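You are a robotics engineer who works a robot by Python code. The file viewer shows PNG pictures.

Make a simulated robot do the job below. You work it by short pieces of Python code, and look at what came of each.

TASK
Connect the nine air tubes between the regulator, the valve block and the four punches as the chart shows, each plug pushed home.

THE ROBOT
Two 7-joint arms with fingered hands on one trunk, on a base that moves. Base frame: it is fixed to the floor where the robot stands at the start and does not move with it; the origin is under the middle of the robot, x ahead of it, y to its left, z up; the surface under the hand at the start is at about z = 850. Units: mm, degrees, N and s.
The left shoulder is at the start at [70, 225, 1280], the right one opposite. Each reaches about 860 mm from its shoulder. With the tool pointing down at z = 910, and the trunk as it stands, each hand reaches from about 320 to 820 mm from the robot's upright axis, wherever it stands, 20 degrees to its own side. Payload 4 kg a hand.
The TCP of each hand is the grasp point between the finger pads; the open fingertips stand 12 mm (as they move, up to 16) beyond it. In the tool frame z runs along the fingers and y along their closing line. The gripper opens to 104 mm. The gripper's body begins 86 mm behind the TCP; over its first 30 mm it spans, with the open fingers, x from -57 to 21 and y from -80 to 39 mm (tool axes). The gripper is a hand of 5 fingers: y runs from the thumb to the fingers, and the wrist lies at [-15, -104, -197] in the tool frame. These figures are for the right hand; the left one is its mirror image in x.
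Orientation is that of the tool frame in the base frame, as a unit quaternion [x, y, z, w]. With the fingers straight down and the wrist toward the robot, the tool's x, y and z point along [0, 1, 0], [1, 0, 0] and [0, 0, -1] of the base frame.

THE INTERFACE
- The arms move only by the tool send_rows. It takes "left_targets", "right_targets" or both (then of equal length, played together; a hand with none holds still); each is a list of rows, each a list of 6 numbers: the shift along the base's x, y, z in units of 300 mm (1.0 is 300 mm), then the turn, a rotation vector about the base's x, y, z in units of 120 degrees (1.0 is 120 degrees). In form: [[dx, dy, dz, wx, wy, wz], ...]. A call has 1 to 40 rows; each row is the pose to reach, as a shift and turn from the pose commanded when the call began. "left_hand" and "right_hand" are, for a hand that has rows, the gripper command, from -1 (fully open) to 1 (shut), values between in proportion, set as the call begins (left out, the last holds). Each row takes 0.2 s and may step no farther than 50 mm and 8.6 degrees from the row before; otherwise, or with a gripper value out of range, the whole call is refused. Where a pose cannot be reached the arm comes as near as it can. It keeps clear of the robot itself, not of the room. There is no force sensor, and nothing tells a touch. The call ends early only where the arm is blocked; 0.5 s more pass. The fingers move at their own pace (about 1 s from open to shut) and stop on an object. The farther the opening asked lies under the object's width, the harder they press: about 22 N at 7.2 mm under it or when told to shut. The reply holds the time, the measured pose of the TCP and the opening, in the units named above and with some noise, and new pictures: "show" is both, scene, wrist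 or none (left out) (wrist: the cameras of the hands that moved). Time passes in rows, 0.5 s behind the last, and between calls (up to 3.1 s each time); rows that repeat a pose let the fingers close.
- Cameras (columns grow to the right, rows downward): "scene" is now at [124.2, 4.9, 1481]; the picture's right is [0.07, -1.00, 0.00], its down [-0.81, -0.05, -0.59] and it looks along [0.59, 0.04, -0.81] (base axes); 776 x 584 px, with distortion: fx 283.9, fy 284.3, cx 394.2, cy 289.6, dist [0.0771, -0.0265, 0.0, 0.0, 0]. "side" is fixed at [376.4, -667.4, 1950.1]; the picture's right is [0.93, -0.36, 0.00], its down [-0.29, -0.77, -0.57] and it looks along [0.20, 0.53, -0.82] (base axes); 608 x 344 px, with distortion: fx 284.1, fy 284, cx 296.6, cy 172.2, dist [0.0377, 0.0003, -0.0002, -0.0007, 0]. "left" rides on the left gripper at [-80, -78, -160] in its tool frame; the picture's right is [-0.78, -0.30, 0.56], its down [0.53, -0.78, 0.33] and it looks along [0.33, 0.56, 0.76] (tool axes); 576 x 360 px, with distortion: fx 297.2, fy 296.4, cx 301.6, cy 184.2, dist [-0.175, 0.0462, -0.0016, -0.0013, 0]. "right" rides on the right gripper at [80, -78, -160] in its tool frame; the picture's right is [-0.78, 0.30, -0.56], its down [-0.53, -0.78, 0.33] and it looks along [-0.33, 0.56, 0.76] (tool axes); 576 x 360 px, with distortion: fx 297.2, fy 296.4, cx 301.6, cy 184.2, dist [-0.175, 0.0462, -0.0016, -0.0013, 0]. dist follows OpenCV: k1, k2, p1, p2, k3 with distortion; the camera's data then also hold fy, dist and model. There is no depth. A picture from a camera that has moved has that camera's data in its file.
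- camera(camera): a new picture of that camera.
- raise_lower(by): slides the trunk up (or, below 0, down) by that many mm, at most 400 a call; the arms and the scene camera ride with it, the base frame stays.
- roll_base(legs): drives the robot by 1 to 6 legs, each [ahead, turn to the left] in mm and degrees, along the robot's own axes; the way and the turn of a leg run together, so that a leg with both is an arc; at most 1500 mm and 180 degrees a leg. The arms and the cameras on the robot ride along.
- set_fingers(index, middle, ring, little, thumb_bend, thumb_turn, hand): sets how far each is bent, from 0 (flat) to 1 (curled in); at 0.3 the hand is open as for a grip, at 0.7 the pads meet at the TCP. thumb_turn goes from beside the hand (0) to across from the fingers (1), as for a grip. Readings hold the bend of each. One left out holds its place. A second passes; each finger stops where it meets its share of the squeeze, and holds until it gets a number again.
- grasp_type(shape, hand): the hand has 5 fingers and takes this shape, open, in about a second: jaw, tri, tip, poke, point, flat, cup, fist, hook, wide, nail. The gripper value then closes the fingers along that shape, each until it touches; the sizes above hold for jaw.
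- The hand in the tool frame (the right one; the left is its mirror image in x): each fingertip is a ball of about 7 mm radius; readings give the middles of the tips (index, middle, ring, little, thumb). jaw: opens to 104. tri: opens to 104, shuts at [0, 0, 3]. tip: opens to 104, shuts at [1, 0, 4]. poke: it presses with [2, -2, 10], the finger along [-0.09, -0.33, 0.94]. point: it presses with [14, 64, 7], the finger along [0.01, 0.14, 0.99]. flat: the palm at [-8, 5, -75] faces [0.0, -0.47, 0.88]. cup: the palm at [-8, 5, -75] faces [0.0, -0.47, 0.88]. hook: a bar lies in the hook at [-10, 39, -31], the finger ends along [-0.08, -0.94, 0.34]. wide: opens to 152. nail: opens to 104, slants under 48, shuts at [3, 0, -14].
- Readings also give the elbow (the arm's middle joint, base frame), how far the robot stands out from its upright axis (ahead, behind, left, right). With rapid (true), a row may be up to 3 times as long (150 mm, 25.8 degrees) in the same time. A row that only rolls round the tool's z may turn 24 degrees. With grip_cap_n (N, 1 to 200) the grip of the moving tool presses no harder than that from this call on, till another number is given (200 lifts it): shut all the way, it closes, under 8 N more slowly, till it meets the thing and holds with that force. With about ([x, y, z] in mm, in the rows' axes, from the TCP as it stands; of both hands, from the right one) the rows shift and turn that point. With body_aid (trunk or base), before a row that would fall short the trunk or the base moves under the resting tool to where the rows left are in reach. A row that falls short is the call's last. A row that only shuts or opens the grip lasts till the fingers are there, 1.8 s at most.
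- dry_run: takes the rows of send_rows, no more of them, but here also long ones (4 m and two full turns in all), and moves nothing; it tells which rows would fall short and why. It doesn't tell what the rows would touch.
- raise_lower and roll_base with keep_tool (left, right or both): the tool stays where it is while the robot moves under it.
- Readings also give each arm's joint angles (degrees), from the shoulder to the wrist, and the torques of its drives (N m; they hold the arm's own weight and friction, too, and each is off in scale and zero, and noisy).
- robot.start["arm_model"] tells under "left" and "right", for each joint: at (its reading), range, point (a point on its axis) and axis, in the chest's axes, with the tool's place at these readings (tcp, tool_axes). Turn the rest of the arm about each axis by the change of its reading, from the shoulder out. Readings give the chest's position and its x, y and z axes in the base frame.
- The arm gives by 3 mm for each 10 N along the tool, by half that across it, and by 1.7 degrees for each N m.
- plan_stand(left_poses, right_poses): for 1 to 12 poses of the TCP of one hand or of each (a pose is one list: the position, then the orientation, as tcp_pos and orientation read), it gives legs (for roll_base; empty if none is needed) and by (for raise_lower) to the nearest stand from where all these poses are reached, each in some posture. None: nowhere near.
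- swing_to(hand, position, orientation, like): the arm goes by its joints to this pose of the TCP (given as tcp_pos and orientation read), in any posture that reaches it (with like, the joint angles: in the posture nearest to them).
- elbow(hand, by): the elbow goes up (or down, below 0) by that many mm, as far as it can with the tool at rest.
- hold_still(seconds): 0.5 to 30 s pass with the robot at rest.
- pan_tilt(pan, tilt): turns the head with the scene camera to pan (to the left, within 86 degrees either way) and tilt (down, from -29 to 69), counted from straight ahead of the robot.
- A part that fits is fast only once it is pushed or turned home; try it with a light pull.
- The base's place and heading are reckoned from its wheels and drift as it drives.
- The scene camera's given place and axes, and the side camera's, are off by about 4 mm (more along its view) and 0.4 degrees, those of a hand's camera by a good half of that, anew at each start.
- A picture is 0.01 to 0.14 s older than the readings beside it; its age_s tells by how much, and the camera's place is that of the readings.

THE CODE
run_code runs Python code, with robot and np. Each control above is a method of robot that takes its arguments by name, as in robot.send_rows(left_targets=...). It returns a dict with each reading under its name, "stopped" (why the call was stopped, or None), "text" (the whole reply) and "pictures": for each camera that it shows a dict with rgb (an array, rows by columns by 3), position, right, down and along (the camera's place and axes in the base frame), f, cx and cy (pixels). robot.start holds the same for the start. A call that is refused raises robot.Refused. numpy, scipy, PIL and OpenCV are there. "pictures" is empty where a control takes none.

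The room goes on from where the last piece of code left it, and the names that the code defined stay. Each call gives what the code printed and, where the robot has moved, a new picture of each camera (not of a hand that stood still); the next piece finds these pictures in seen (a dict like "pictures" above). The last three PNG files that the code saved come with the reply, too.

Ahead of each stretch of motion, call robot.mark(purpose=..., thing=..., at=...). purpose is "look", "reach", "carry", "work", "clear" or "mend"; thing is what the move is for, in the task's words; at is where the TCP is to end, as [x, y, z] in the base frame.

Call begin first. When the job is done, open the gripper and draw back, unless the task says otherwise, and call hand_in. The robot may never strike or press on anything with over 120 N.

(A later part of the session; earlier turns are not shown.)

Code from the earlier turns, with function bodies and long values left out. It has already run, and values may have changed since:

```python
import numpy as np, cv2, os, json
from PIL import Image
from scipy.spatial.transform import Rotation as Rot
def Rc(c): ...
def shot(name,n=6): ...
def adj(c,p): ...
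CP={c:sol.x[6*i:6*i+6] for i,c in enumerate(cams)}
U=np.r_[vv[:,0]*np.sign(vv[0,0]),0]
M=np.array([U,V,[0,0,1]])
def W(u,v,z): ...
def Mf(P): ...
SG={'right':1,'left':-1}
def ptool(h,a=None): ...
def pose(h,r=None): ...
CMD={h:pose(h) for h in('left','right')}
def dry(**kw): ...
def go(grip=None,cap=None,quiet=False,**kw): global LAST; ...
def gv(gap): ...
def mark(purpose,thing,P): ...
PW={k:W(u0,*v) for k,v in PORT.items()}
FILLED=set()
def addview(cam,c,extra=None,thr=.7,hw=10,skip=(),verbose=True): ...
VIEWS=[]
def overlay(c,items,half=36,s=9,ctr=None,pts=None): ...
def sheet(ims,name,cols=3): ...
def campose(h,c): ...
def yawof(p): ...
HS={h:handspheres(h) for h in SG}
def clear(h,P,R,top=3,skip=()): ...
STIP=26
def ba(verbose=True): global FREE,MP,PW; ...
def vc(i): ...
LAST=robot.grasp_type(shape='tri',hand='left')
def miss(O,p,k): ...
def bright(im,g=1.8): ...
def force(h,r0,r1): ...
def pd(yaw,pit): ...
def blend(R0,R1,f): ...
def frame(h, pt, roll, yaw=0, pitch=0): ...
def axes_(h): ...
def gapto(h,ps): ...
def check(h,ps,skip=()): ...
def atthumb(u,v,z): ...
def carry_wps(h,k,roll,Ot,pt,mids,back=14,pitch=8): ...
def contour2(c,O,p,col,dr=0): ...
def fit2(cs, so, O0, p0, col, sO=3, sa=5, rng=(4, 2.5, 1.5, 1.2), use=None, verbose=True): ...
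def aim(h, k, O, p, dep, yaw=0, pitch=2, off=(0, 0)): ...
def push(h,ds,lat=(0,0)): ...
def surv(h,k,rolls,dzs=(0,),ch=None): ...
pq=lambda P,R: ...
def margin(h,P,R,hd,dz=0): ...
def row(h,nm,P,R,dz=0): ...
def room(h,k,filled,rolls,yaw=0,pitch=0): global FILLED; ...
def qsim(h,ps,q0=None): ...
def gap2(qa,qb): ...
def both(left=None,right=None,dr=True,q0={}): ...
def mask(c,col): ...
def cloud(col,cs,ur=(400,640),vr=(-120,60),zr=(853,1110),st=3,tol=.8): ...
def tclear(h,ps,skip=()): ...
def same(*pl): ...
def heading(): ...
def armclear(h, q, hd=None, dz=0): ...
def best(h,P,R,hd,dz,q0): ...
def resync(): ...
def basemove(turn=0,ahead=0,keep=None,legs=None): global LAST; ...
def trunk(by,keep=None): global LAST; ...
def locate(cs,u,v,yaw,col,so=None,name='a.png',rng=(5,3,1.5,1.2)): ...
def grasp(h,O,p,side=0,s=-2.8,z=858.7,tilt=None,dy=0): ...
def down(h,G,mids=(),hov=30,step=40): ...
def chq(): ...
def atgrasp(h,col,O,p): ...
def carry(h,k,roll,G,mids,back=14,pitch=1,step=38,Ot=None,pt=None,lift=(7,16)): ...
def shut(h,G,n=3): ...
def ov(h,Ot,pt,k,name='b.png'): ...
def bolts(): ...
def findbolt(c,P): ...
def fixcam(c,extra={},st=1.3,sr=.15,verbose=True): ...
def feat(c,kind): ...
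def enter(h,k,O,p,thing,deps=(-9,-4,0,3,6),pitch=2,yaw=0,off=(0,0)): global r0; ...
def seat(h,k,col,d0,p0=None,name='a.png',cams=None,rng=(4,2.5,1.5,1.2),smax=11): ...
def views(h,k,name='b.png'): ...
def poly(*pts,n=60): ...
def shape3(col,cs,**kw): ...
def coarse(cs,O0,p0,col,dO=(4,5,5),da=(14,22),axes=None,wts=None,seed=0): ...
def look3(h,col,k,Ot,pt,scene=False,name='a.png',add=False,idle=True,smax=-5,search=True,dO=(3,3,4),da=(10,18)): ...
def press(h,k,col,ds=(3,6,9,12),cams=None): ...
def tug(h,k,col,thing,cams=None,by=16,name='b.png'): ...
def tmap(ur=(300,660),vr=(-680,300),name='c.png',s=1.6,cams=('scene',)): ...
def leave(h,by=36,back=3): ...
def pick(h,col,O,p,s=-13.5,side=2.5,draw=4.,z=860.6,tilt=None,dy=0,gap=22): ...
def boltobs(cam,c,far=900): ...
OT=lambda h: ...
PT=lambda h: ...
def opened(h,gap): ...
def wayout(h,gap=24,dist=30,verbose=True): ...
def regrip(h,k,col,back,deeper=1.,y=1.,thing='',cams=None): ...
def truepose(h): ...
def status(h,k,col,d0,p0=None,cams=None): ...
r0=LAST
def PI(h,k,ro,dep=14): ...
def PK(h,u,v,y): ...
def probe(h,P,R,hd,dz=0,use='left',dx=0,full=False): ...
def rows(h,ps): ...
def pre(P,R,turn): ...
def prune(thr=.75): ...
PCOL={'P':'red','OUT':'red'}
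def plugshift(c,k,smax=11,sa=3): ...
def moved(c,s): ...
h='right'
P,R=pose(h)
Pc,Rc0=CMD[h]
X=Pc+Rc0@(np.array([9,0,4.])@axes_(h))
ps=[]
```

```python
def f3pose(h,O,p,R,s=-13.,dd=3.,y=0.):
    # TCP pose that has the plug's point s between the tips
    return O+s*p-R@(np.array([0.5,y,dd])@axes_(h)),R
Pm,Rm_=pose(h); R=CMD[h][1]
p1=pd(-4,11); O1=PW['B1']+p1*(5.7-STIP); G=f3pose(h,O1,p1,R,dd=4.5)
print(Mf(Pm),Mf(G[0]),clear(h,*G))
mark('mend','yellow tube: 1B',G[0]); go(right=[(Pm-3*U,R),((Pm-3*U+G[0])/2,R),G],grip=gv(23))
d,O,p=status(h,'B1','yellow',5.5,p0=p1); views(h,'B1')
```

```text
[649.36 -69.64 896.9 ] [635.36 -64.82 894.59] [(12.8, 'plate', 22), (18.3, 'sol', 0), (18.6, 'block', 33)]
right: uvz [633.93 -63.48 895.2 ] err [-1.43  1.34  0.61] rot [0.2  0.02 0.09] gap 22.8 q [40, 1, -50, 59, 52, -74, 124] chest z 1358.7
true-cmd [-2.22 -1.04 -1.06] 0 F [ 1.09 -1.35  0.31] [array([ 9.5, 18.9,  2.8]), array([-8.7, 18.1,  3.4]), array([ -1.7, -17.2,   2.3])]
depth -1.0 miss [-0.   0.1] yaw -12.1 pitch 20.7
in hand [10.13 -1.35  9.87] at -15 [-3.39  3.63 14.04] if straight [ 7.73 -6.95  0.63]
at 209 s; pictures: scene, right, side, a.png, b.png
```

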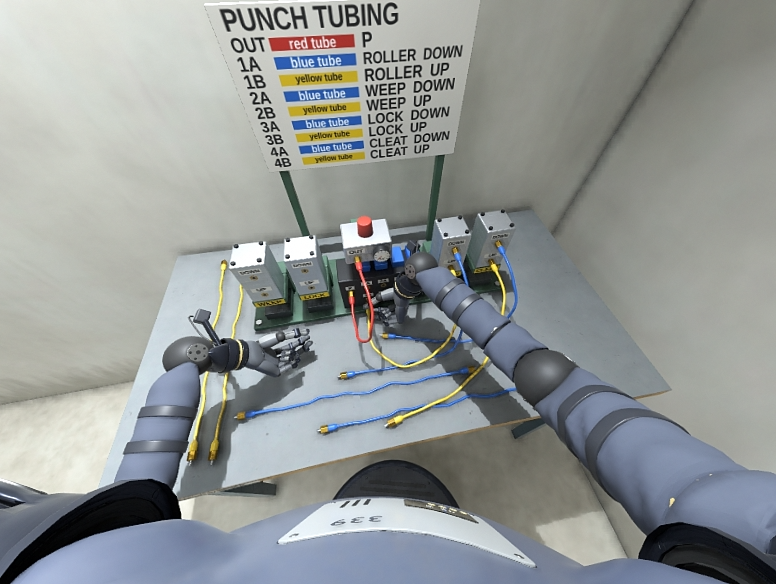

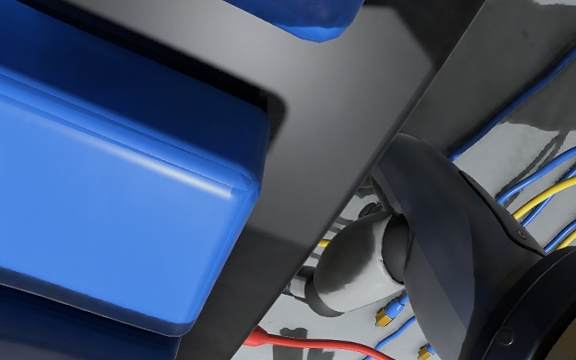

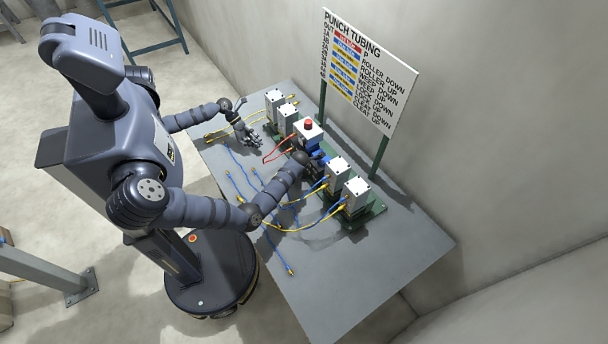

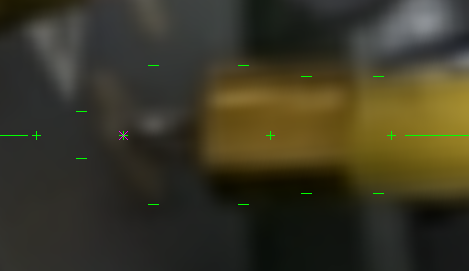

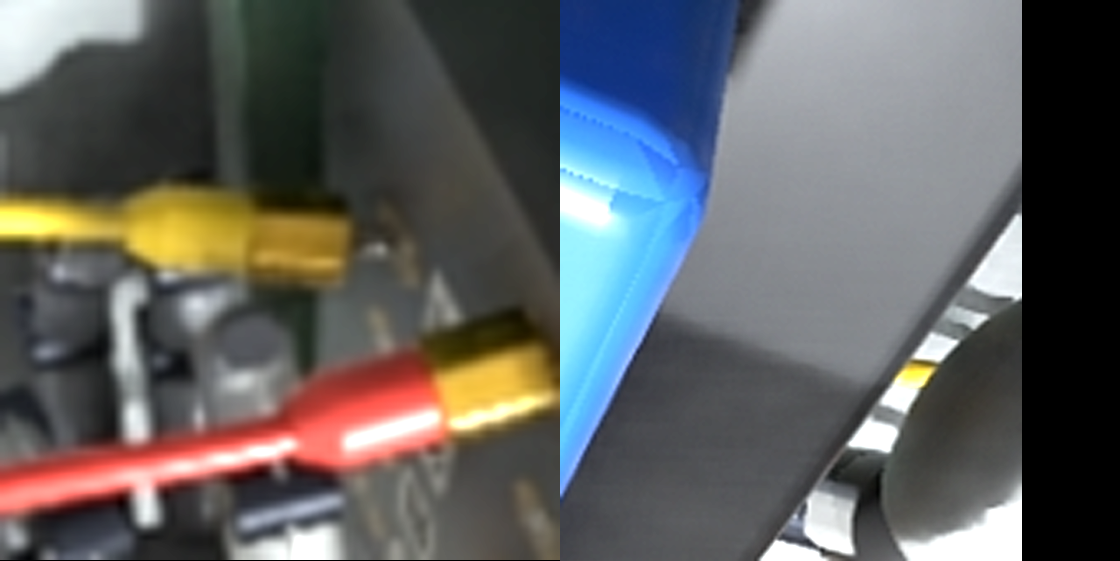

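```python
iS=addview('scene',shot('scene',16),hw=4,verbose=True,skip=('B1',)); iL=addview('left',shot('left',12),hw=4,verbose=True,skip=('B1',)); ba(False); cS=vc(iS); cL=vc(iL); VIEWS.pop(iL); VIEWS.pop(iS)
Pm,Rm_=pose(h); tips=np.array([Pm+Rm_@np.array(LAST[h+'_fingertips'][i]) for i in(0,1,4)])
print(Mf(tips[0]),Mf(tips[1]),Mf(tips[2]),'O',Mf(O), 'P plug shift',Mf(plugshift(cL,'P')[0]))
sheet([bright(overlay(cS,[(O,p)],half=22,s=16,pts=np.r_[tips,[PW['B1']]]),1.3),bright(overlay(cL,[(O,p)],half=44,s=8,pts=np.r_[tips,[PW['B1']]]),1.5)],'a.png',2)
sheet([bright(overlay(cS,[],half=22,s=16,ctr=O),1.3),bright(overlay(cL,[],half=44,s=8,ctr=O),1.5)],'b.png',2)
```

```text
scene 5 {'A2': [-0.1, 0.1], 'WD': [0.1, -0.0], 'WU': [-0.0, -0.1], 'LD': [-0.1, -0.2], 'LU': [0.1, -0.2]}
left 6 {'A1': [0.2, 0.3], 'A2': [0.5, 0.7], 'A3': [-0.0, -0.1], 'A4': [-0.1, -0.0], 'WU': [0.3, 1.1], 'LU': [0.1, 0.6]}
[641.33 -70.77 876.57] [623.41 -67.71 878.32] [634.51 -53.22 909.35] O [644.01 -57.64 889.3 ] P plug shift [-0.65 -0.15  0.16]
at 209 s; pictures: a.png, b.png
```

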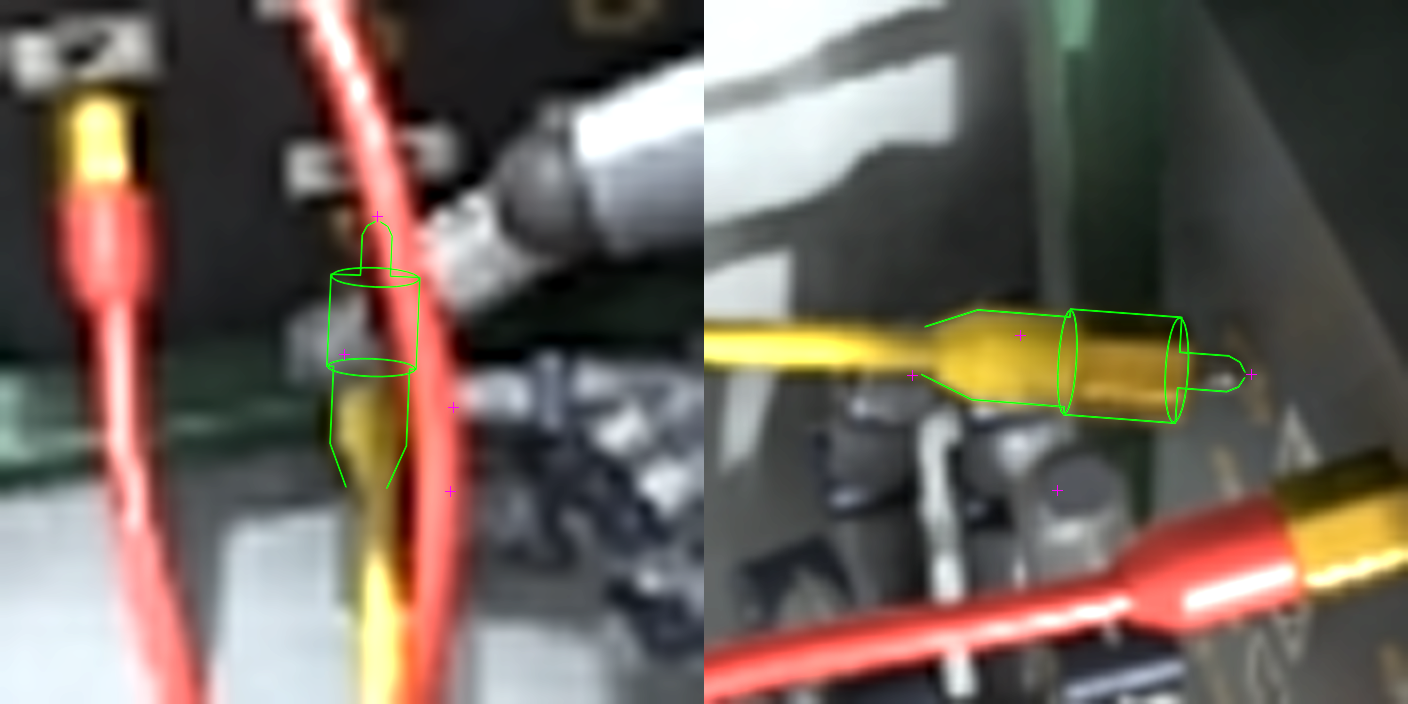

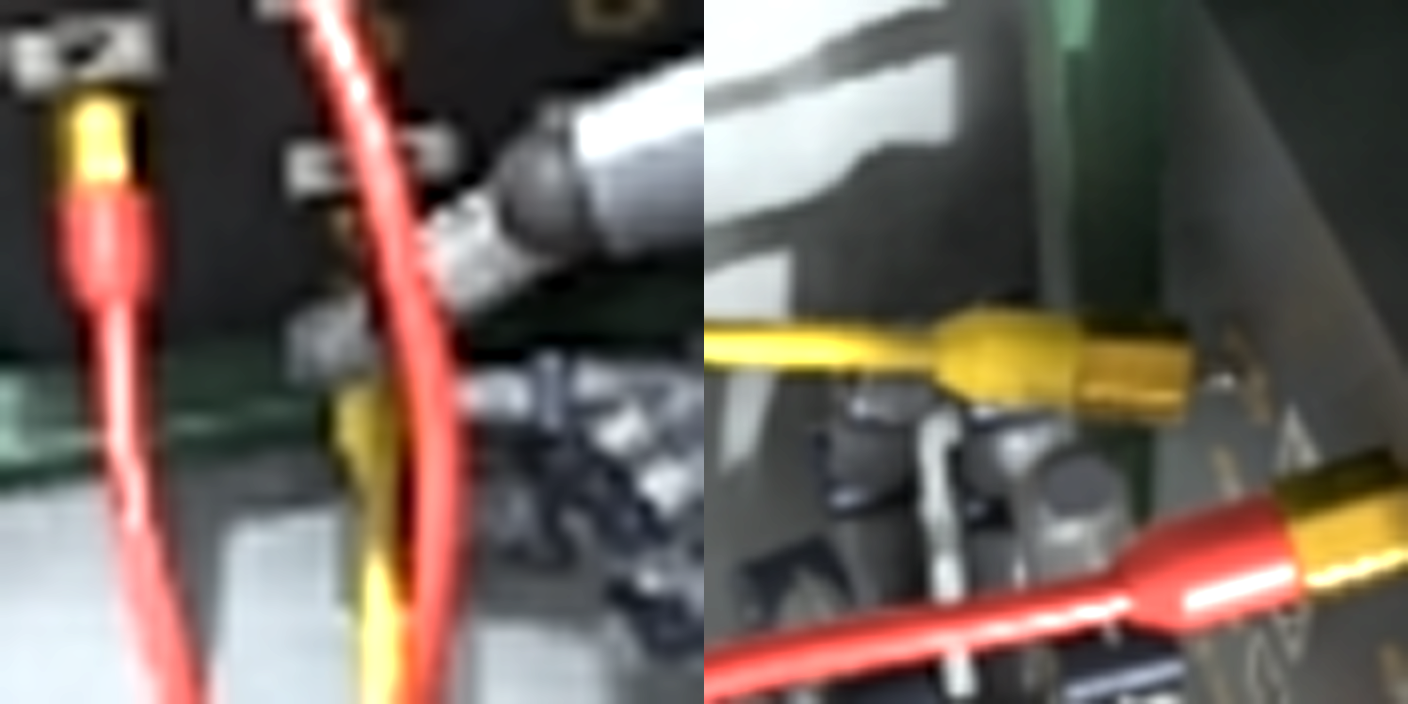

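```python
O=O+0.8*p
ptF=np.array([1,-.12,0])@axes_(h); ptF/=np.linalg.norm(ptF)
def plugclear(h,P,R,O,p,gap=23):
    S=opened(h,gap); C=P+S[:,:3]@R.T; s=np.linspace(-60,16,77); r=np.interp(s,[-60,-21,-13.5,0,.1,16],[3,3,6.55,6.55,7.7,7.7])
    D=np.linalg.norm(C[:,None]-(O+s[:,None]*p)[None],axis=2)-S[:,3:4]-r; i,j=np.unravel_index(D.argmin(),D.shape); return round(D.min(),1),int(i),int(s[j])
def zmin(h,P,R,gap=23):
    S=opened(h,gap); return round(((P+S[:,:3]@R.T)[:,2]-S[:,3]).min()-851.5,1)
P0,R0=CMD[h]
for ro in(62,55):
  for yw,pi in((-12,20.7),(-10,16)):
    R=frame(h,ptF,ro,yw,pi); G=f3pose(h,O,p,R,s=-12,dd=2.8); keep=HS[h]; HS[h]=opened(h,23); c=clear(h,*G); HS[h]=keep
    print(ro,yw,pi,Mf(G[0]),c,zmin(h,*G),[plugclear(h,P0+(G[0]-P0)*f,blend(R0,R,f),O,p)[0] for f in(0,.25,.5,.75,1)],np.degrees(Rot.from_matrix(R@R0.T).magnitude()).round(1),tclear(h,[G],skip=('y3',)),qsim(h,[G]))
```

```text
62 -12 20.7 [632.33 -57.63 886.44] [(5.4, 'plate', 24), (19.6, 'block', 24), (23.3, 'plugP', 31)] 4.1 [np.float64(3.1), np.float64(3.0), np.float64(3.5), np.float64(4.6), np.float64(4.3)] 20.6 {'red': (33, 0), 'bb': (72, 0), 'y4': (138, 0), 'ba': (99, 0)} ([array([ 27.92,   5.53, -51.15,  75.13,  29.65, -57.85, 136.78])], [np.float64(24.52897147433238)])
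62 -10 16 [632.5  -57.69 886.52] [(5.5, 'plate', 24), (20.4, 'block', 24), (23.4, 'plugP', 31)] 4.8 [np.float64(3.1), np.float64(3.0), np.float64(3.5), np.float64(4.5), np.float64(4.2)] 15.5 {'red': (34, 0), 'bb': (76, 0), 'y4': (142, 0), 'ba': (99, 0)} ([array([ 30.91,   5.1 , -51.38,  72.11,  36.24, -61.21, 133.83])], [np.float64(24.100688046449747)])
55 -12 20.7 [632.27 -57.43 886.71] [(6.7, 'plate', 24), (17.7, 'gauge', 1), (19.1, 'plugP', 31)] 7.1 [np.float64(3.1), np.float64(3.2), np.float64(3.8), np.float64(4.7), np.float64(4.3)] 22.1 {'red': (22, 0), 'bb': (76, 0), 'y4': (142, 0), 'ba': (105, 0)} ([array([ 31.45,   5.17, -57.25,  75.77,  24.45, -63.02, 146.27])], [np.float64(24.166740165025864)])
55 -10 16 [632.46 -57.5  886.79] [(6.7, 'plate', 24), (13.9, 'gauge', 1), (16.5, 'reg', 1)] 7.9 [np.float64(3.1), np.float64(3.2), np.float64(3.8), np.float64(4.6), np.float64(4.2)] 17.2 {'red': (26, 0), 'bb': (80, 0), 'y4': (145, 0), 'ba': (105, 0)} ([array([ 34.19,   4.6 , -57.09,  72.83,  31.35, -65.68, 142.53])], [np.float64(23.6039824960235)])
at 209 s; pictures: none, as the robot has not moved
```

```python
R=frame(h,ptF,59,-11,18); G=f3pose(h,O,p,R,s=-12,dd=2.8)
mark('mend','yellow tube: 1B',G[0]); go(right=[(P0+(G[0]-P0)*f,blend(R0,R,f)) for f in(.35,.72,1)])
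def two(h,k,col,O,p,smax=12,name='b.png',sO=2,sa=5):
    o='left' if h=='right' else 'right'
    iS=addview('scene',shot('scene',12),hw=4,verbose=False,skip=(k,)); iL=addview(o,shot(o,10),hw=4,verbose=False,skip=(k,)); ba(False); cS=vc(iS); cL=vc(iL); VIEWS.pop(iL); VIEWS.pop(iS)
    Pm,Rm_=pose(h); tips=np.array([Pm+Rm_@np.array(LAST[h+'_fingertips'][i]) for i in(0,1,4)])
    sheet([bright(overlay(cS,[(O,p)],half=22,s=14,pts=np.r_[tips,[PW[k]]]),1.3),bright(overlay(cL,[(O,p)],half=44,s=7,pts=np.r_[tips,[PW[k]]]),1.5),bright(overlay(cL,[],half=44,s=7,ctr=O),1.5)],name,3); return cS,cL
d,O2,p2=status(h,'B1','yellow',0,p0=p); cS,cL=two(h,'B1','yellow',O,p)
```

```text
right: uvz [632.02 -58.74 886.4 ] err [-0.38 -1.16 -0.21] rot [-0.    0.14 -0.17] gap 25.8 q [32, 6, -55, 74, 32, -61, 141] chest z 1358.5
true-cmd [-1.93 -1.43 -0.84] 0 F [-1.04 -0.76 -0.56] [array([ 9.5, 18.9,  2.8]), array([-9.2, 18.3,  4.2]), array([ -0.7, -19.1,   2.9])]
depth -0.8 miss [-0.2  0.3] yaw -13.0 pitch 21.7
in hand [13.6  -3.02  4.04] at -15 [-1.18 -0.61  5.  ] if straight [14.51 -8.4  -5.88]
at 210 s; pictures: scene, right, side, a.png, b.png
```

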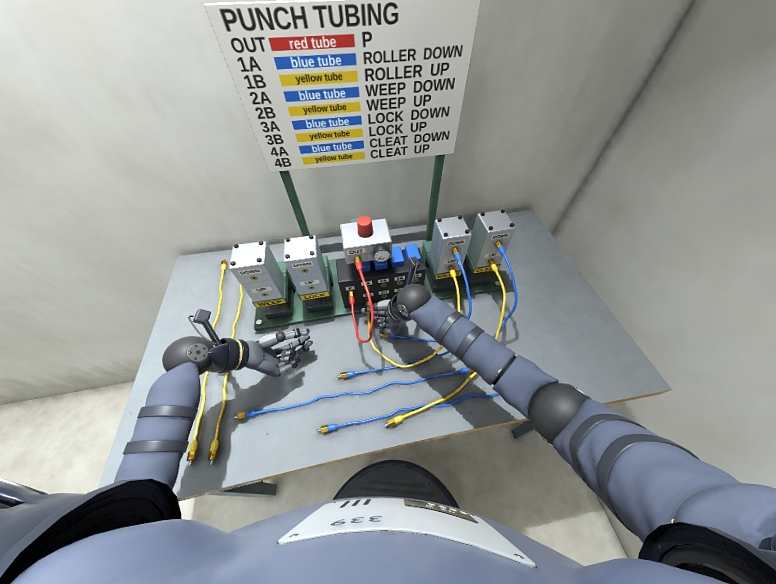

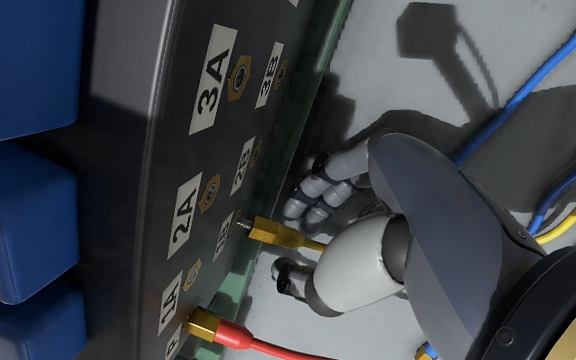

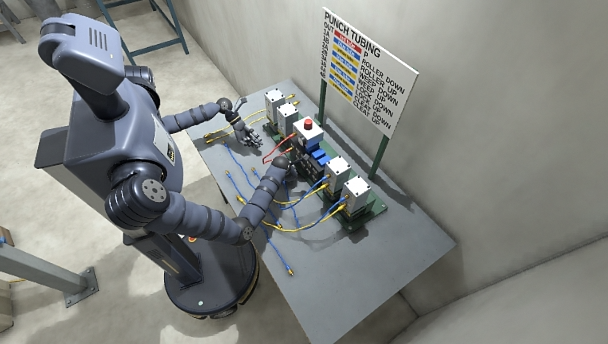

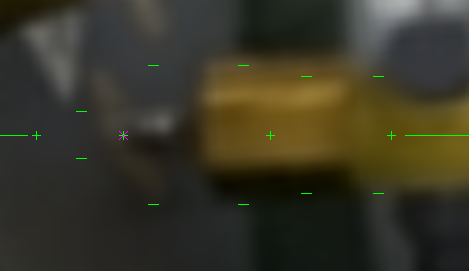

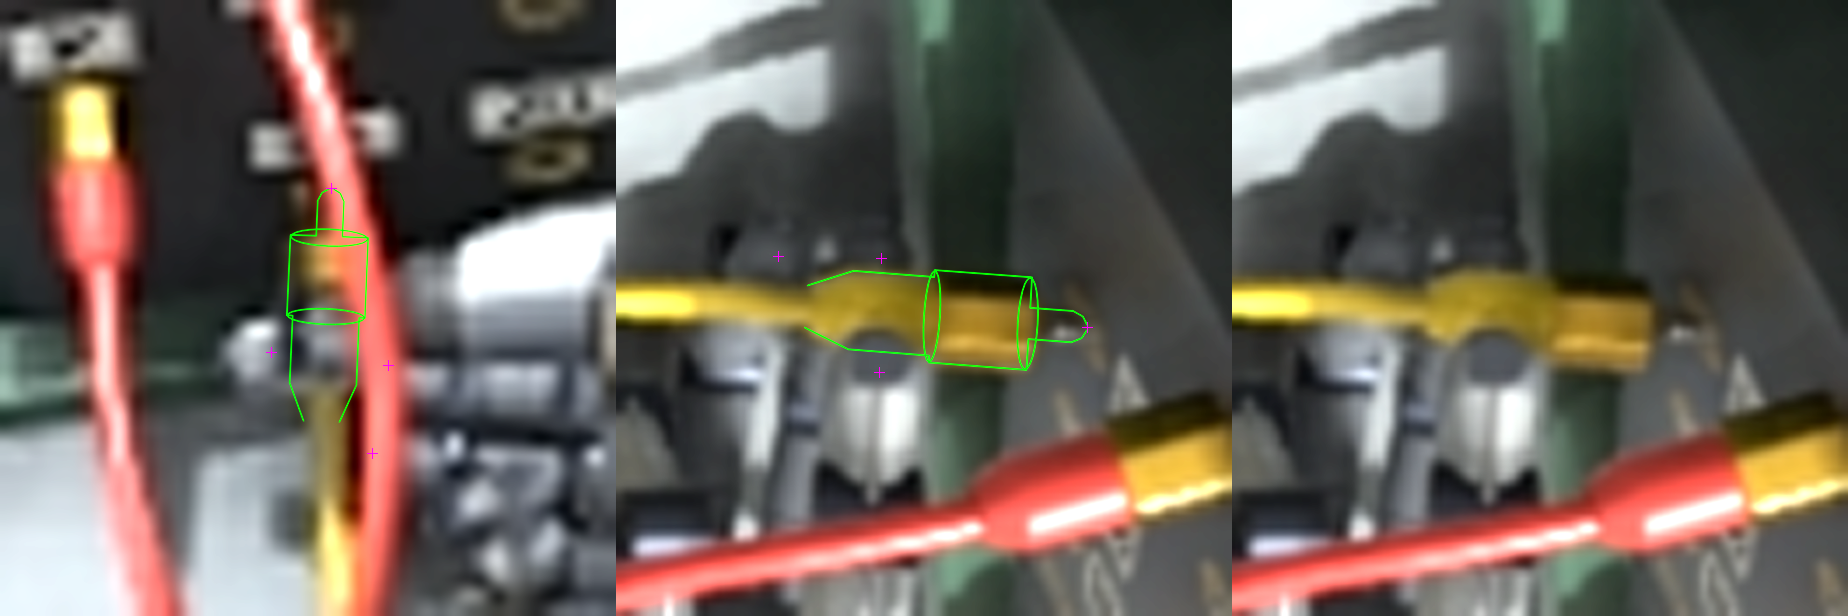

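```python
iR=addview('right',shot('right',8),hw=8,verbose=True,skip=('B1',)); iL=addview('left',shot('left',10),hw=4,verbose=False,skip=('B1',)); ba(False); cR=vc(iR); cL=vc(iL); c0=adj(VIEWS[iR]['c'],CP['right']); cRaw=VIEWS[iR]['c']; VIEWS.pop(iL); VIEWS.pop(iR)
print('cam shift',Mf(cR['position']-c0['position']))
O3,p3,Os=fit2([cR,cL],[.5,.4],O,p,'yellow',2,4,(2.5,1.5,1.2),[None,lambda s:s<14],verbose=False)
Pc,Rc_=campose(h,cRaw); Q=Rc(cR).T@Rc(c0); Pt=cR['position']+Q@(Pc-c0['position']); Rt=Q@Rc_
print('tip-port',Mf(O3+p3*STIP-PW['B1']),'yaw %.1f pitch %.1f'%(yawof(p3),np.degrees(np.arcsin(p3[2]))),'in hand',axes_(h)@Rt.T@(O3-Pt),axes_(h)@Rt.T@(O3-15*p3-Pt),'true-cmd',Mf(Pt-CMD[h][0]))
sheet([bright(overlay(cR,[(O3,p3)],half=60,s=6,pts=[PW['B1']]),1.5),bright(overlay(cL,[(O3,p3)],half=44,s=8,pts=[PW['B1']]),1.5)],'a.png',2)
```

```text
right 5 {'A1': [-1.6, -0.9], 'A2': [-2.1, -0.5], 'B2': [-1.3, -0.4], 'A3': [-2.8, -0.3], 'B3': [-1.6, -0.3]}
cam shift [ 0.39  0.11 -0.12]
tip-port [-0.57 -0.52  2.14] yaw -10.6 pitch 26.1 in hand [14.12 -2.56  2.44] [-0.39  1.09  3.49] true-cmd [-1.6  -1.4  -1.01]
at 210 s; pictures: a.png
```

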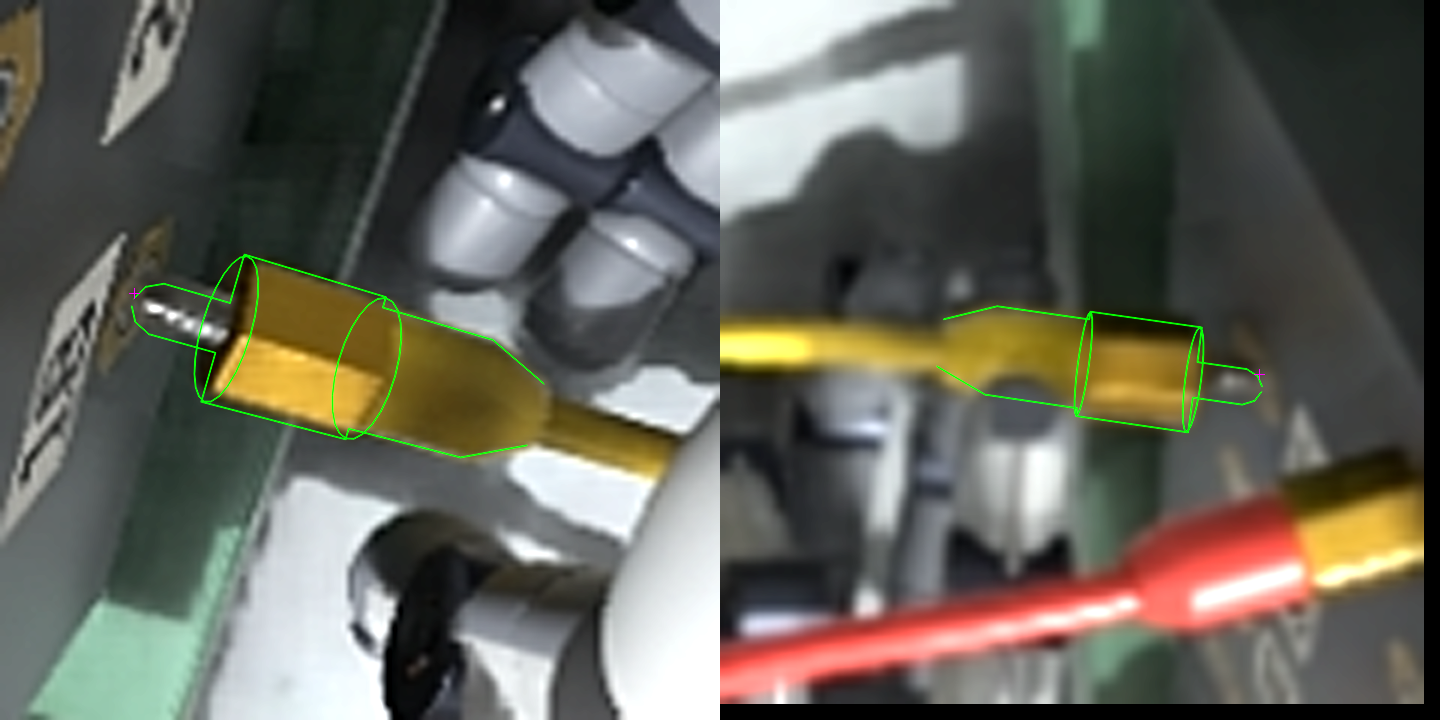

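```python
P0,R0=CMD[h]; P1=P0+R0@(np.array([1.3,0,.8])@axes_(h)); go(right=[(P1,R0)]*3,grip=1); print(LAST['right_fingertips'])
def meas(h,k,col,O,p,name='a.png',cams=None,smax=14,sO=3,sa=6,search=False):
    o='left' if h=='right' else 'right'
    iR=addview(h,shot(h,8),hw=8,verbose=False,skip=(k,)); iL=addview(o,shot(o,10),hw=4,verbose=False,skip=(k,)); ba(False); cR=vc(iR); cL=vc(iL); cRaw=VIEWS[iR]['c']; c0=adj(cRaw,CP[h]); n=(len(VIEWS[iR]['obs']),len(VIEWS[iL]['obs'])); VIEWS.pop(iL); VIEWS.pop(iR)
    Pc,Rc_=campose(h,cRaw); Q=Rc(cR).T@Rc(c0); Pt=cR['position']+Q@(Pc-c0['position']); Rt=Q@Rc_
    if search:
        a2=Rt[:,1]; a2=a2-p*(a2@p); a2/=np.linalg.norm(a2); O,p=coarse([cR,cL],O,p,col,(3,3,4),(12,15),np.array([p,a2,np.cross(p,a2)]),[1,1])
    O3,p3,Os=fit2([cR,cL],[.5,.4],O,p,col,sO,sa,(4,2.5,1.5,1.2),[lambda s:s<smax+3,lambda s:s<smax],verbose=False); m,t=miss(O3,p3,k)
    print('tip-port',Mf(O3+p3*STIP-PW[k]),'miss',m.round(1),'yaw %.1f pitch %.1f'%(yawof(p3),np.degrees(np.arcsin(p3[2]))),'\n in hand',axes_(h)@Rt.T@(O3-Pt),axes_(h)@Rt.T@(O3-15*p3-Pt),'true-cmd',Mf(Pt-CMD[h][0]),n,'F',force(h,r0,LAST),[(axes_(h)@np.array(LAST[h+'_fingertips'][i])).round(1).tolist() for i in(0,1,4)])
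    sheet([bright(overlay(cR,[(O3,p3)],half=60,s=5,pts=[PW[k]]),1.5),bright(overlay(cL,[(O3,p3)],half=43,s=7,pts=[PW[k]]),1.5),bright(overlay(cL,[],half=43,s=7,ctr=O3),1.5)],name,3)
    return O3,p3
O,p=meas(h,'B1','yellow',O3,p3,search=True)
```

```text
right: uvz [632.18 -56.51 885.9 ] err [-1.74  0.43 -0.59] rot [-0.03  0.09 -0.07] gap 8.9 q [32, 6, -55, 74, 32, -61, 140] chest z 1358.5
[[9.1, 10.7, 3.0], [-9.1, 10.3, 4.7], [-25.0, -7.3, -56.7], [-36.4, -8.9, -61.8], [-0.2, -13.8, 3.5]]
tip-port [-0.23 -0.41  1.69] miss [-0.5  1.8] yaw -14.2 pitch 21.4 
 in hand [12.91 -4.68  2.2 ] [-1.88 -2.47  3.4 ] true-cmd [-2.19 -1.28 -1.09] (5, 6) F [-2.71 -2.16  1.11] [[9.4, 10.7, 2.0], [-8.6, 10.3, 5.6], [0.2, -13.8, 3.5]]
at 211 s; pictures: scene, right, side, a.png
```

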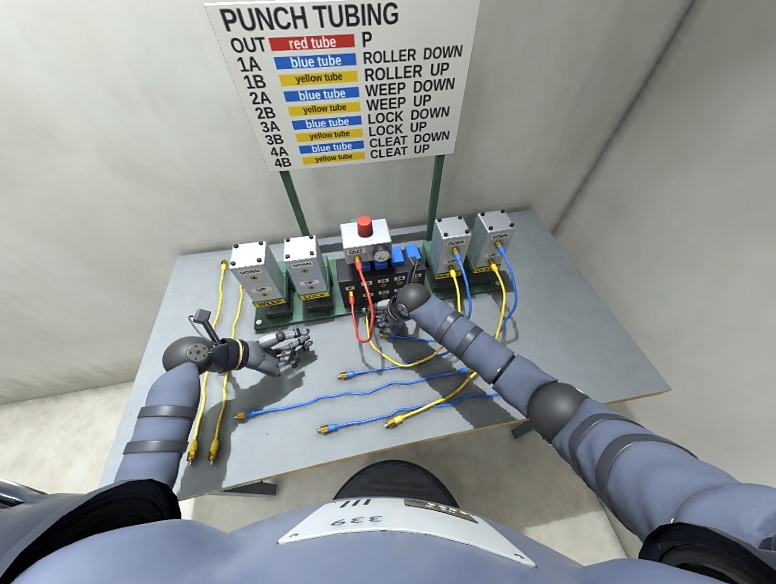

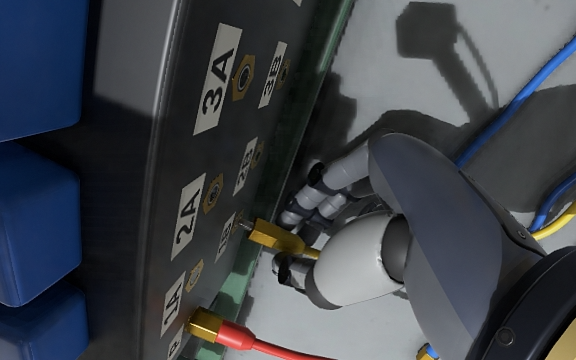

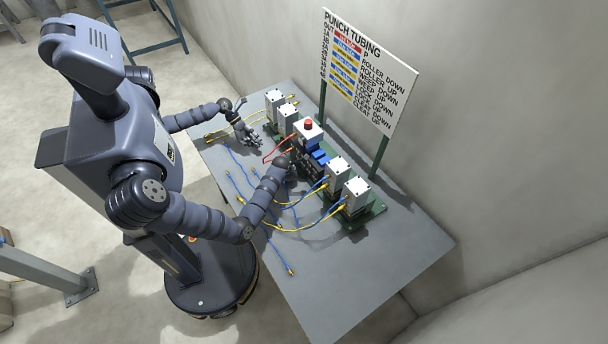

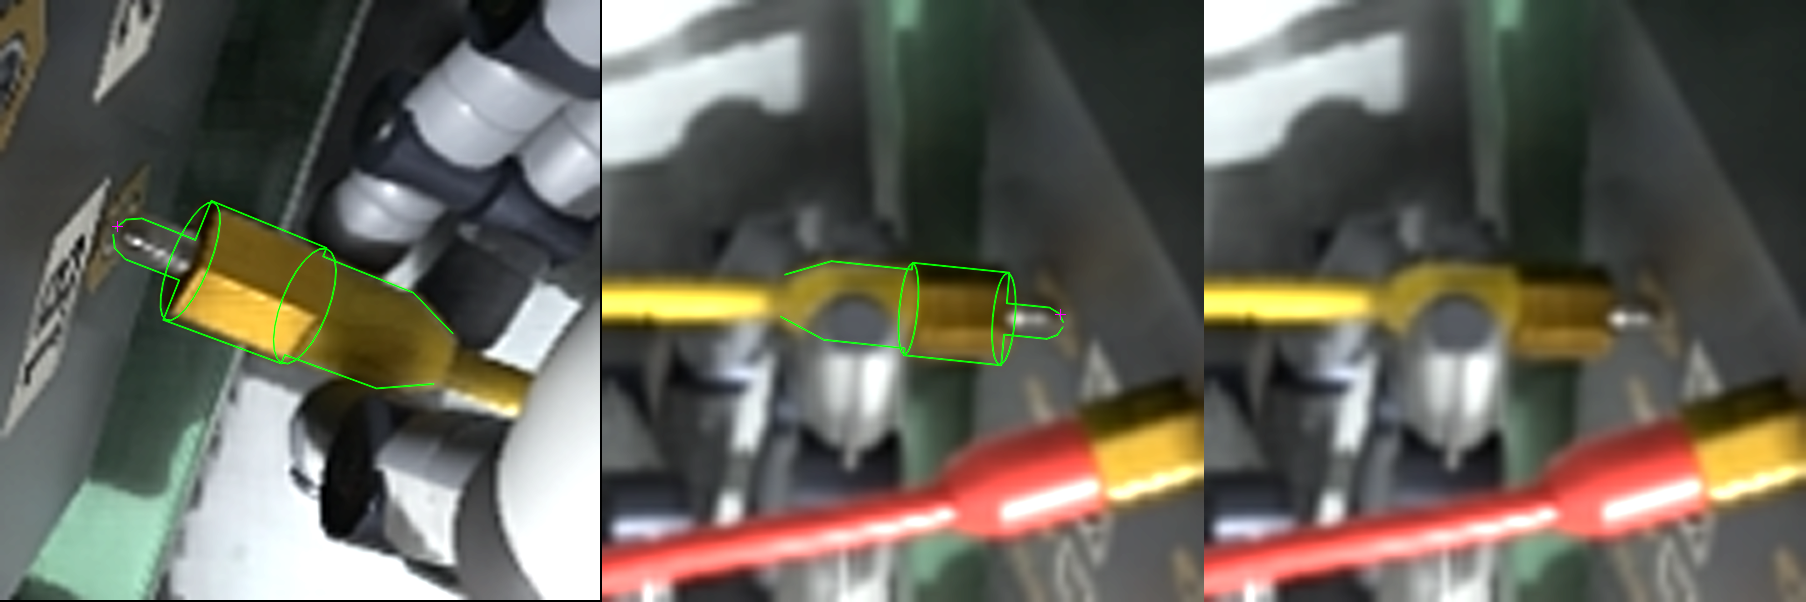

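```python
for yw,pi in((0,0),(-2,2),(-3,4)):
    a=aim(h,'B1',O,p,9.7,yw,pi); print(yw,pi,Mf(a[0]),clear(h,*a,top=4),(axes_(h)@a[1].T@M.T).round(2).tolist(),qsim(h,[a])[1])
```

```text
0 0 [640.69 -64.83 898.46] [(-0.4, 'gauge', 9), (0.4, 'block', 33), (7.6, 'reg', 9), (14.2, 'plate', 22)] [[0.99, -0.01, -0.16], [-0.14, -0.54, -0.83], [-0.08, 0.84, -0.54]] [np.float64(15.657485224159421)]
-2 2 [640.66 -63.53 897.16] [(3.1, 'gauge', 9), (4.5, 'block', 33), (13.1, 'plate', 22), (14.2, 'reg', 9)] [[0.99, -0.05, -0.13], [-0.13, -0.53, -0.83], [-0.03, 0.84, -0.54]] [np.float64(16.772997728292296)]
-3 4 [640.73 -62.89 895.86] [(7.0, 'gauge', 9), (7.6, 'block', 33), (12.0, 'plate', 22), (16.7, 'reg', 1)] [[0.99, -0.06, -0.09], [-0.11, -0.53, -0.84], [0.01, 0.84, -0.54]] [np.float64(17.490344073933983)]
at 211 s; pictures: none, as the robot has not moved
```

```python
def aim2(h,k,O,p,dep,yaw=0,pitch=2,off=(0,0),droll=0,f=1.,cmd=None):
    Pc,Rc_=CMD[h] if cmd is None else cmd; q=pd(yaw,pitch); ax=np.cross(p,q); Q=Rot.from_rotvec(q*np.radians(droll*SG[h]))*Rot.from_rotvec(ax/max(np.linalg.norm(ax),1e-9)*np.arcsin(np.linalg.norm(ax)))
    Q=Rot.from_rotvec(Q.as_rotvec()*f).as_matrix(); T=O+p*STIP; return PW[k]+W(dep,*off)+Q@(Pc-T),Q@Rc_
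a=aim2(h,'B1',O,p,9.7,-2,2,droll=5); print(clear(h,*a,top=5))
ps=[aim2(h,'B1',O,p,d,-2,2,off,5,f) for d,f,off in((0,.28,(0,.8)),(.3,.56,(0,.3)),(.8,.84,(0,0)),(2,1,(0,0)),(5,1,(0,0)),(8,1,(0,0)))]
print(dry(right=ps)[:100]); r0=LAST
mark('work','yellow tube: 1B',ps[-1][0]); Pc,Rc_=CMD[h]; Ot=Rc_.T@(O-Pc); pt=Rc_.T@p; go(right=ps)
Pc,Rc_=CMD[h]; O,p=meas(h,'B1','yellow',Pc+Rc_@Ot-3*U,Rc_@pt)
```

```text
[(4.5, 'block', 33), (10.9, 'plate', 22), (14.4, 'sol', 0), (15.6, 'gauge', 9), (22.5, 'reg', 9)]
every row is in reach
right fingertips at the last pose, as now bent (base frame): [[645.0, 79.0, 88
right: uvz [633.72 -63.16 896.3 ] err [-5.25  0.34 -0.65] rot [-0.13  0.32  0.38] gap 5.7 q [44, -1, -51, 50, 57, -76, 117] chest z 1358.0
tip-port [4.21 0.27 0.35] miss [0.2 0.1] yaw 0.5 pitch 3.7 
 in hand [12.8  -4.76 -1.06] [-1.88 -1.85 -0.15] true-cmd [-5.17  0.48 -2.43] (0, 5) F [ 8.49 -0.67  2.61] [[8.8, 9.0, 2.0], [-9.3, 7.1, 4.4], [-0.9, -10.9, 1.9]]
at 213 s; pictures: scene, right, side, a.png
```

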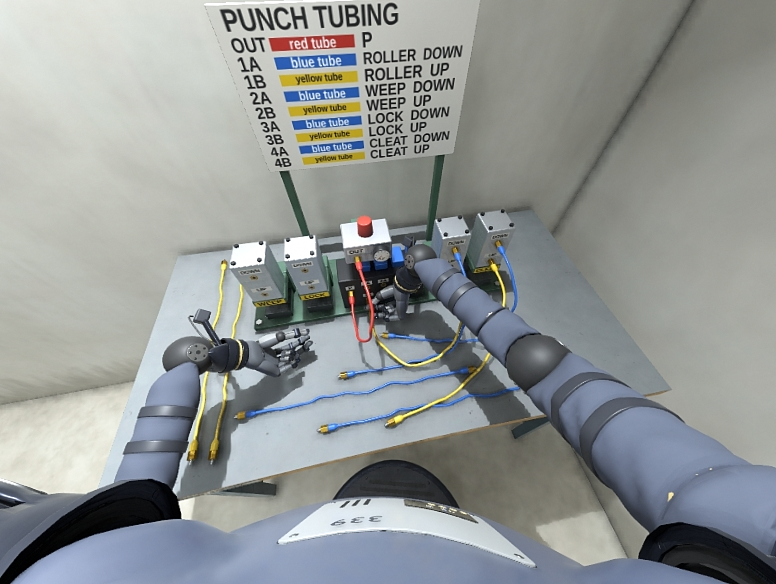

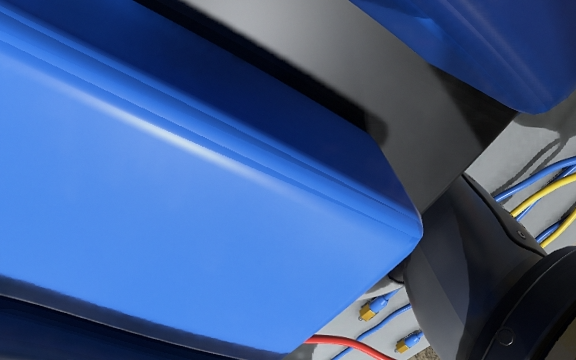

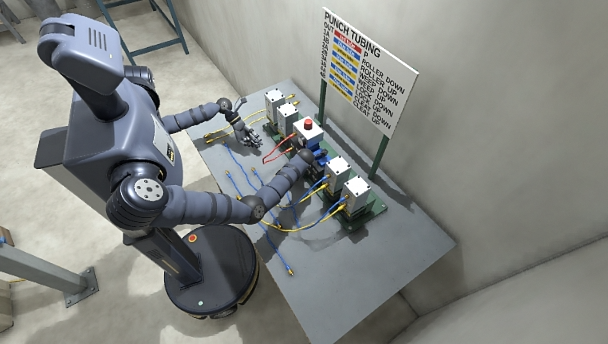

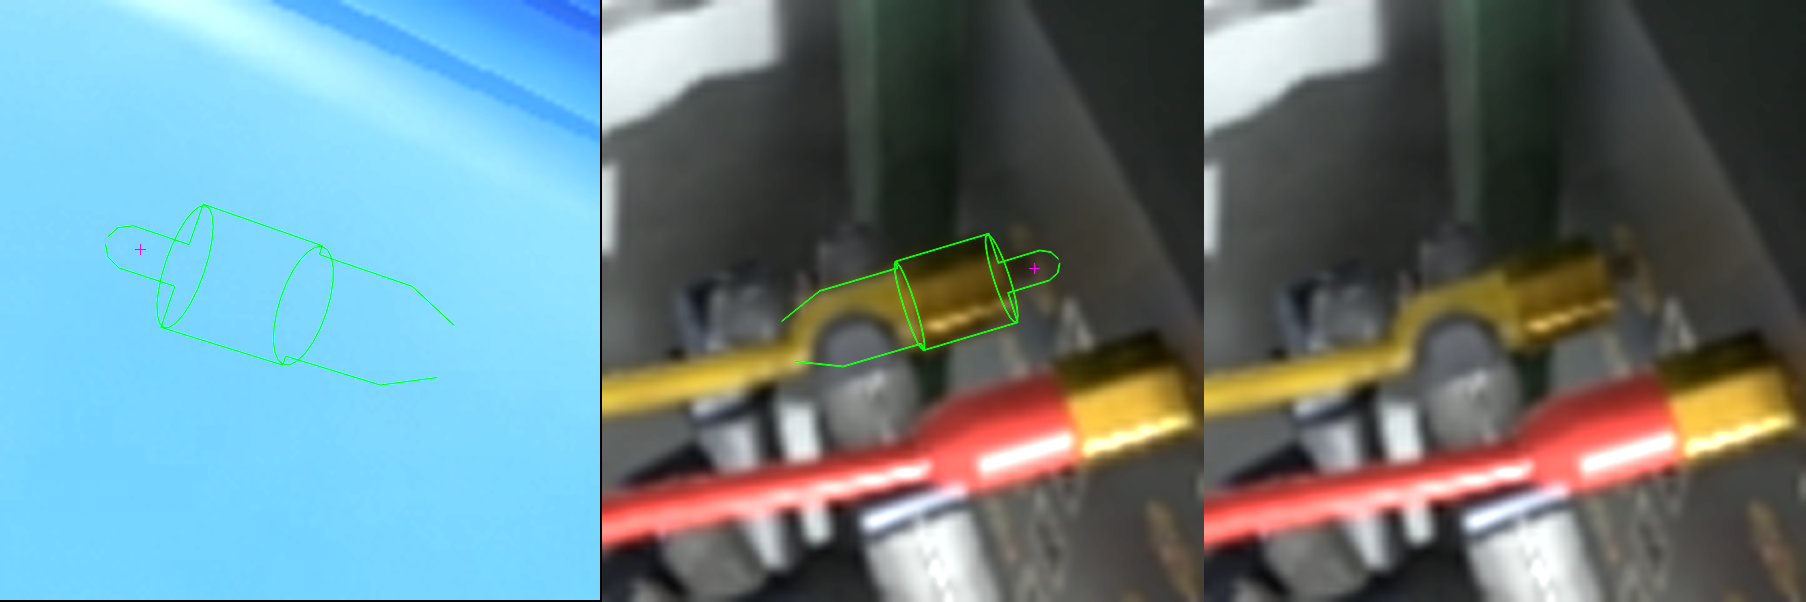

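```python
mark('work','yellow tube: 1B',CMD[h][0]+13*U); d,O,p=press(h,'B1','yellow',(4,7.5,10.5,13)); views(h,'B1')
```

```text
right: uvz [642.58 -61.84 895.1 ] err [-9.34  2.12 -1.85] rot [-0.07  0.61  0.55] gap 5.7 q [48, -2, -57, 45, 63, -73, 116] chest z 1358.9
F [18.41 -1.09  1.63] [[8.5, 9.0, 2.9], [-10.5, 7.5, 4.2], [-25.2, -4.3, -65.9], [-37.4, -5.3, -70.2], [-4.4, -10.5, 1.1]]
depth 9.2 miss [ 0. -0.] yaw -1.5 pitch 4.5
at 214 s; pictures: scene, right, side, a.png, b.png
```

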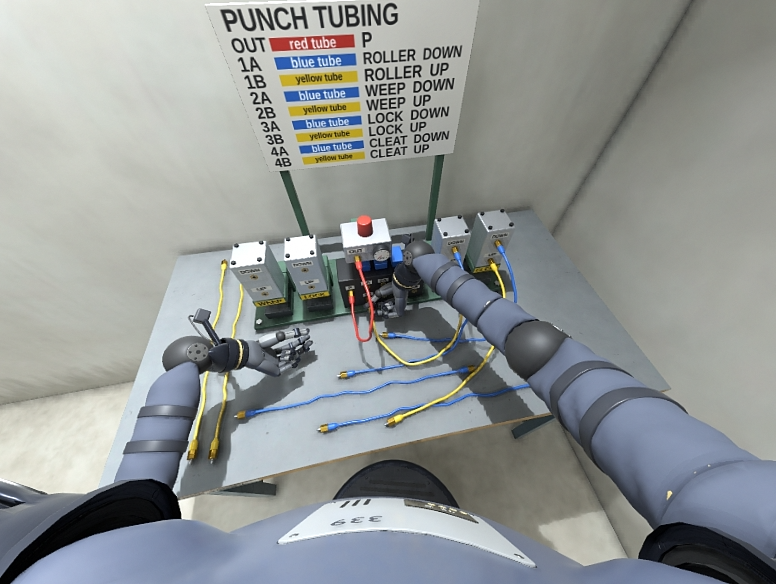

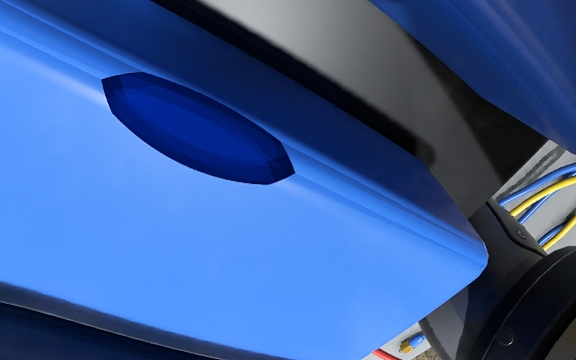

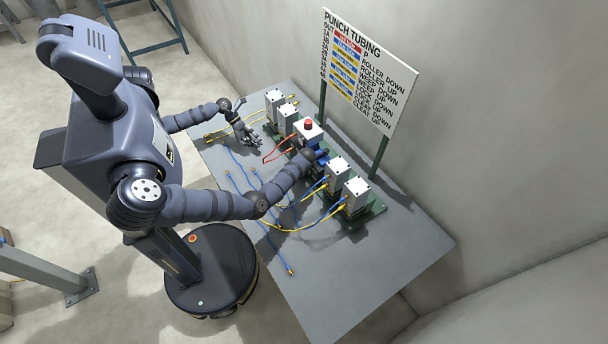

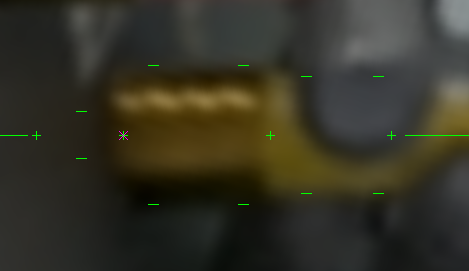

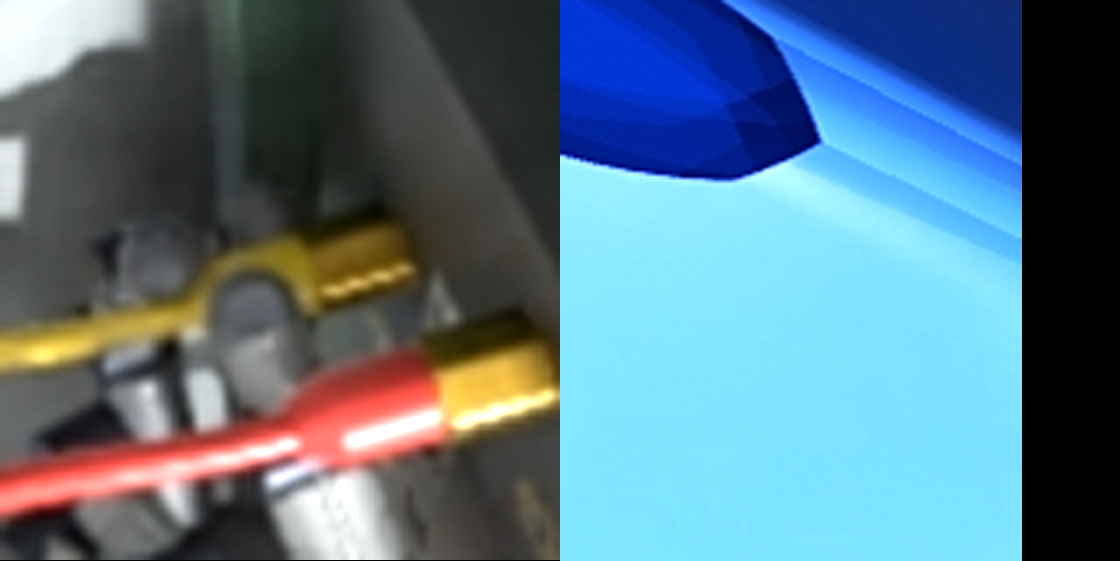

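```python
d=tug(h,'B1','yellow','yellow tube: 1B',by=19); print(FILLED,LAST['right_fingertips'])
cS=tmap((280,680),(-560,420),s=1.8)
```

```text
right: uvz [635.38 -58.41 897.7 ] err [2.47 5.7  0.75] rot [ 0.06 -0.07  0.29] gap 4.3 q [46, 1, -57, 52, 62, -74, 119] chest z 1358.7
F [-3.96 -7.9   3.61]
depth 6.9 miss [-0.  0.] yaw 0.8 pitch -1.4
{'RD', 'RU', 'CD', 'CU', 'OUT', 'P'} [[9.2, 8.8, 2.9], [-9.6, 1.2, 0.8], [-25.2, -4.3, -65.9], [-37.4, -5.3, -70.2], [1.0, -3.1, -0.2]]
at 215 s; pictures: scene, right, side, b.png, c.png
```

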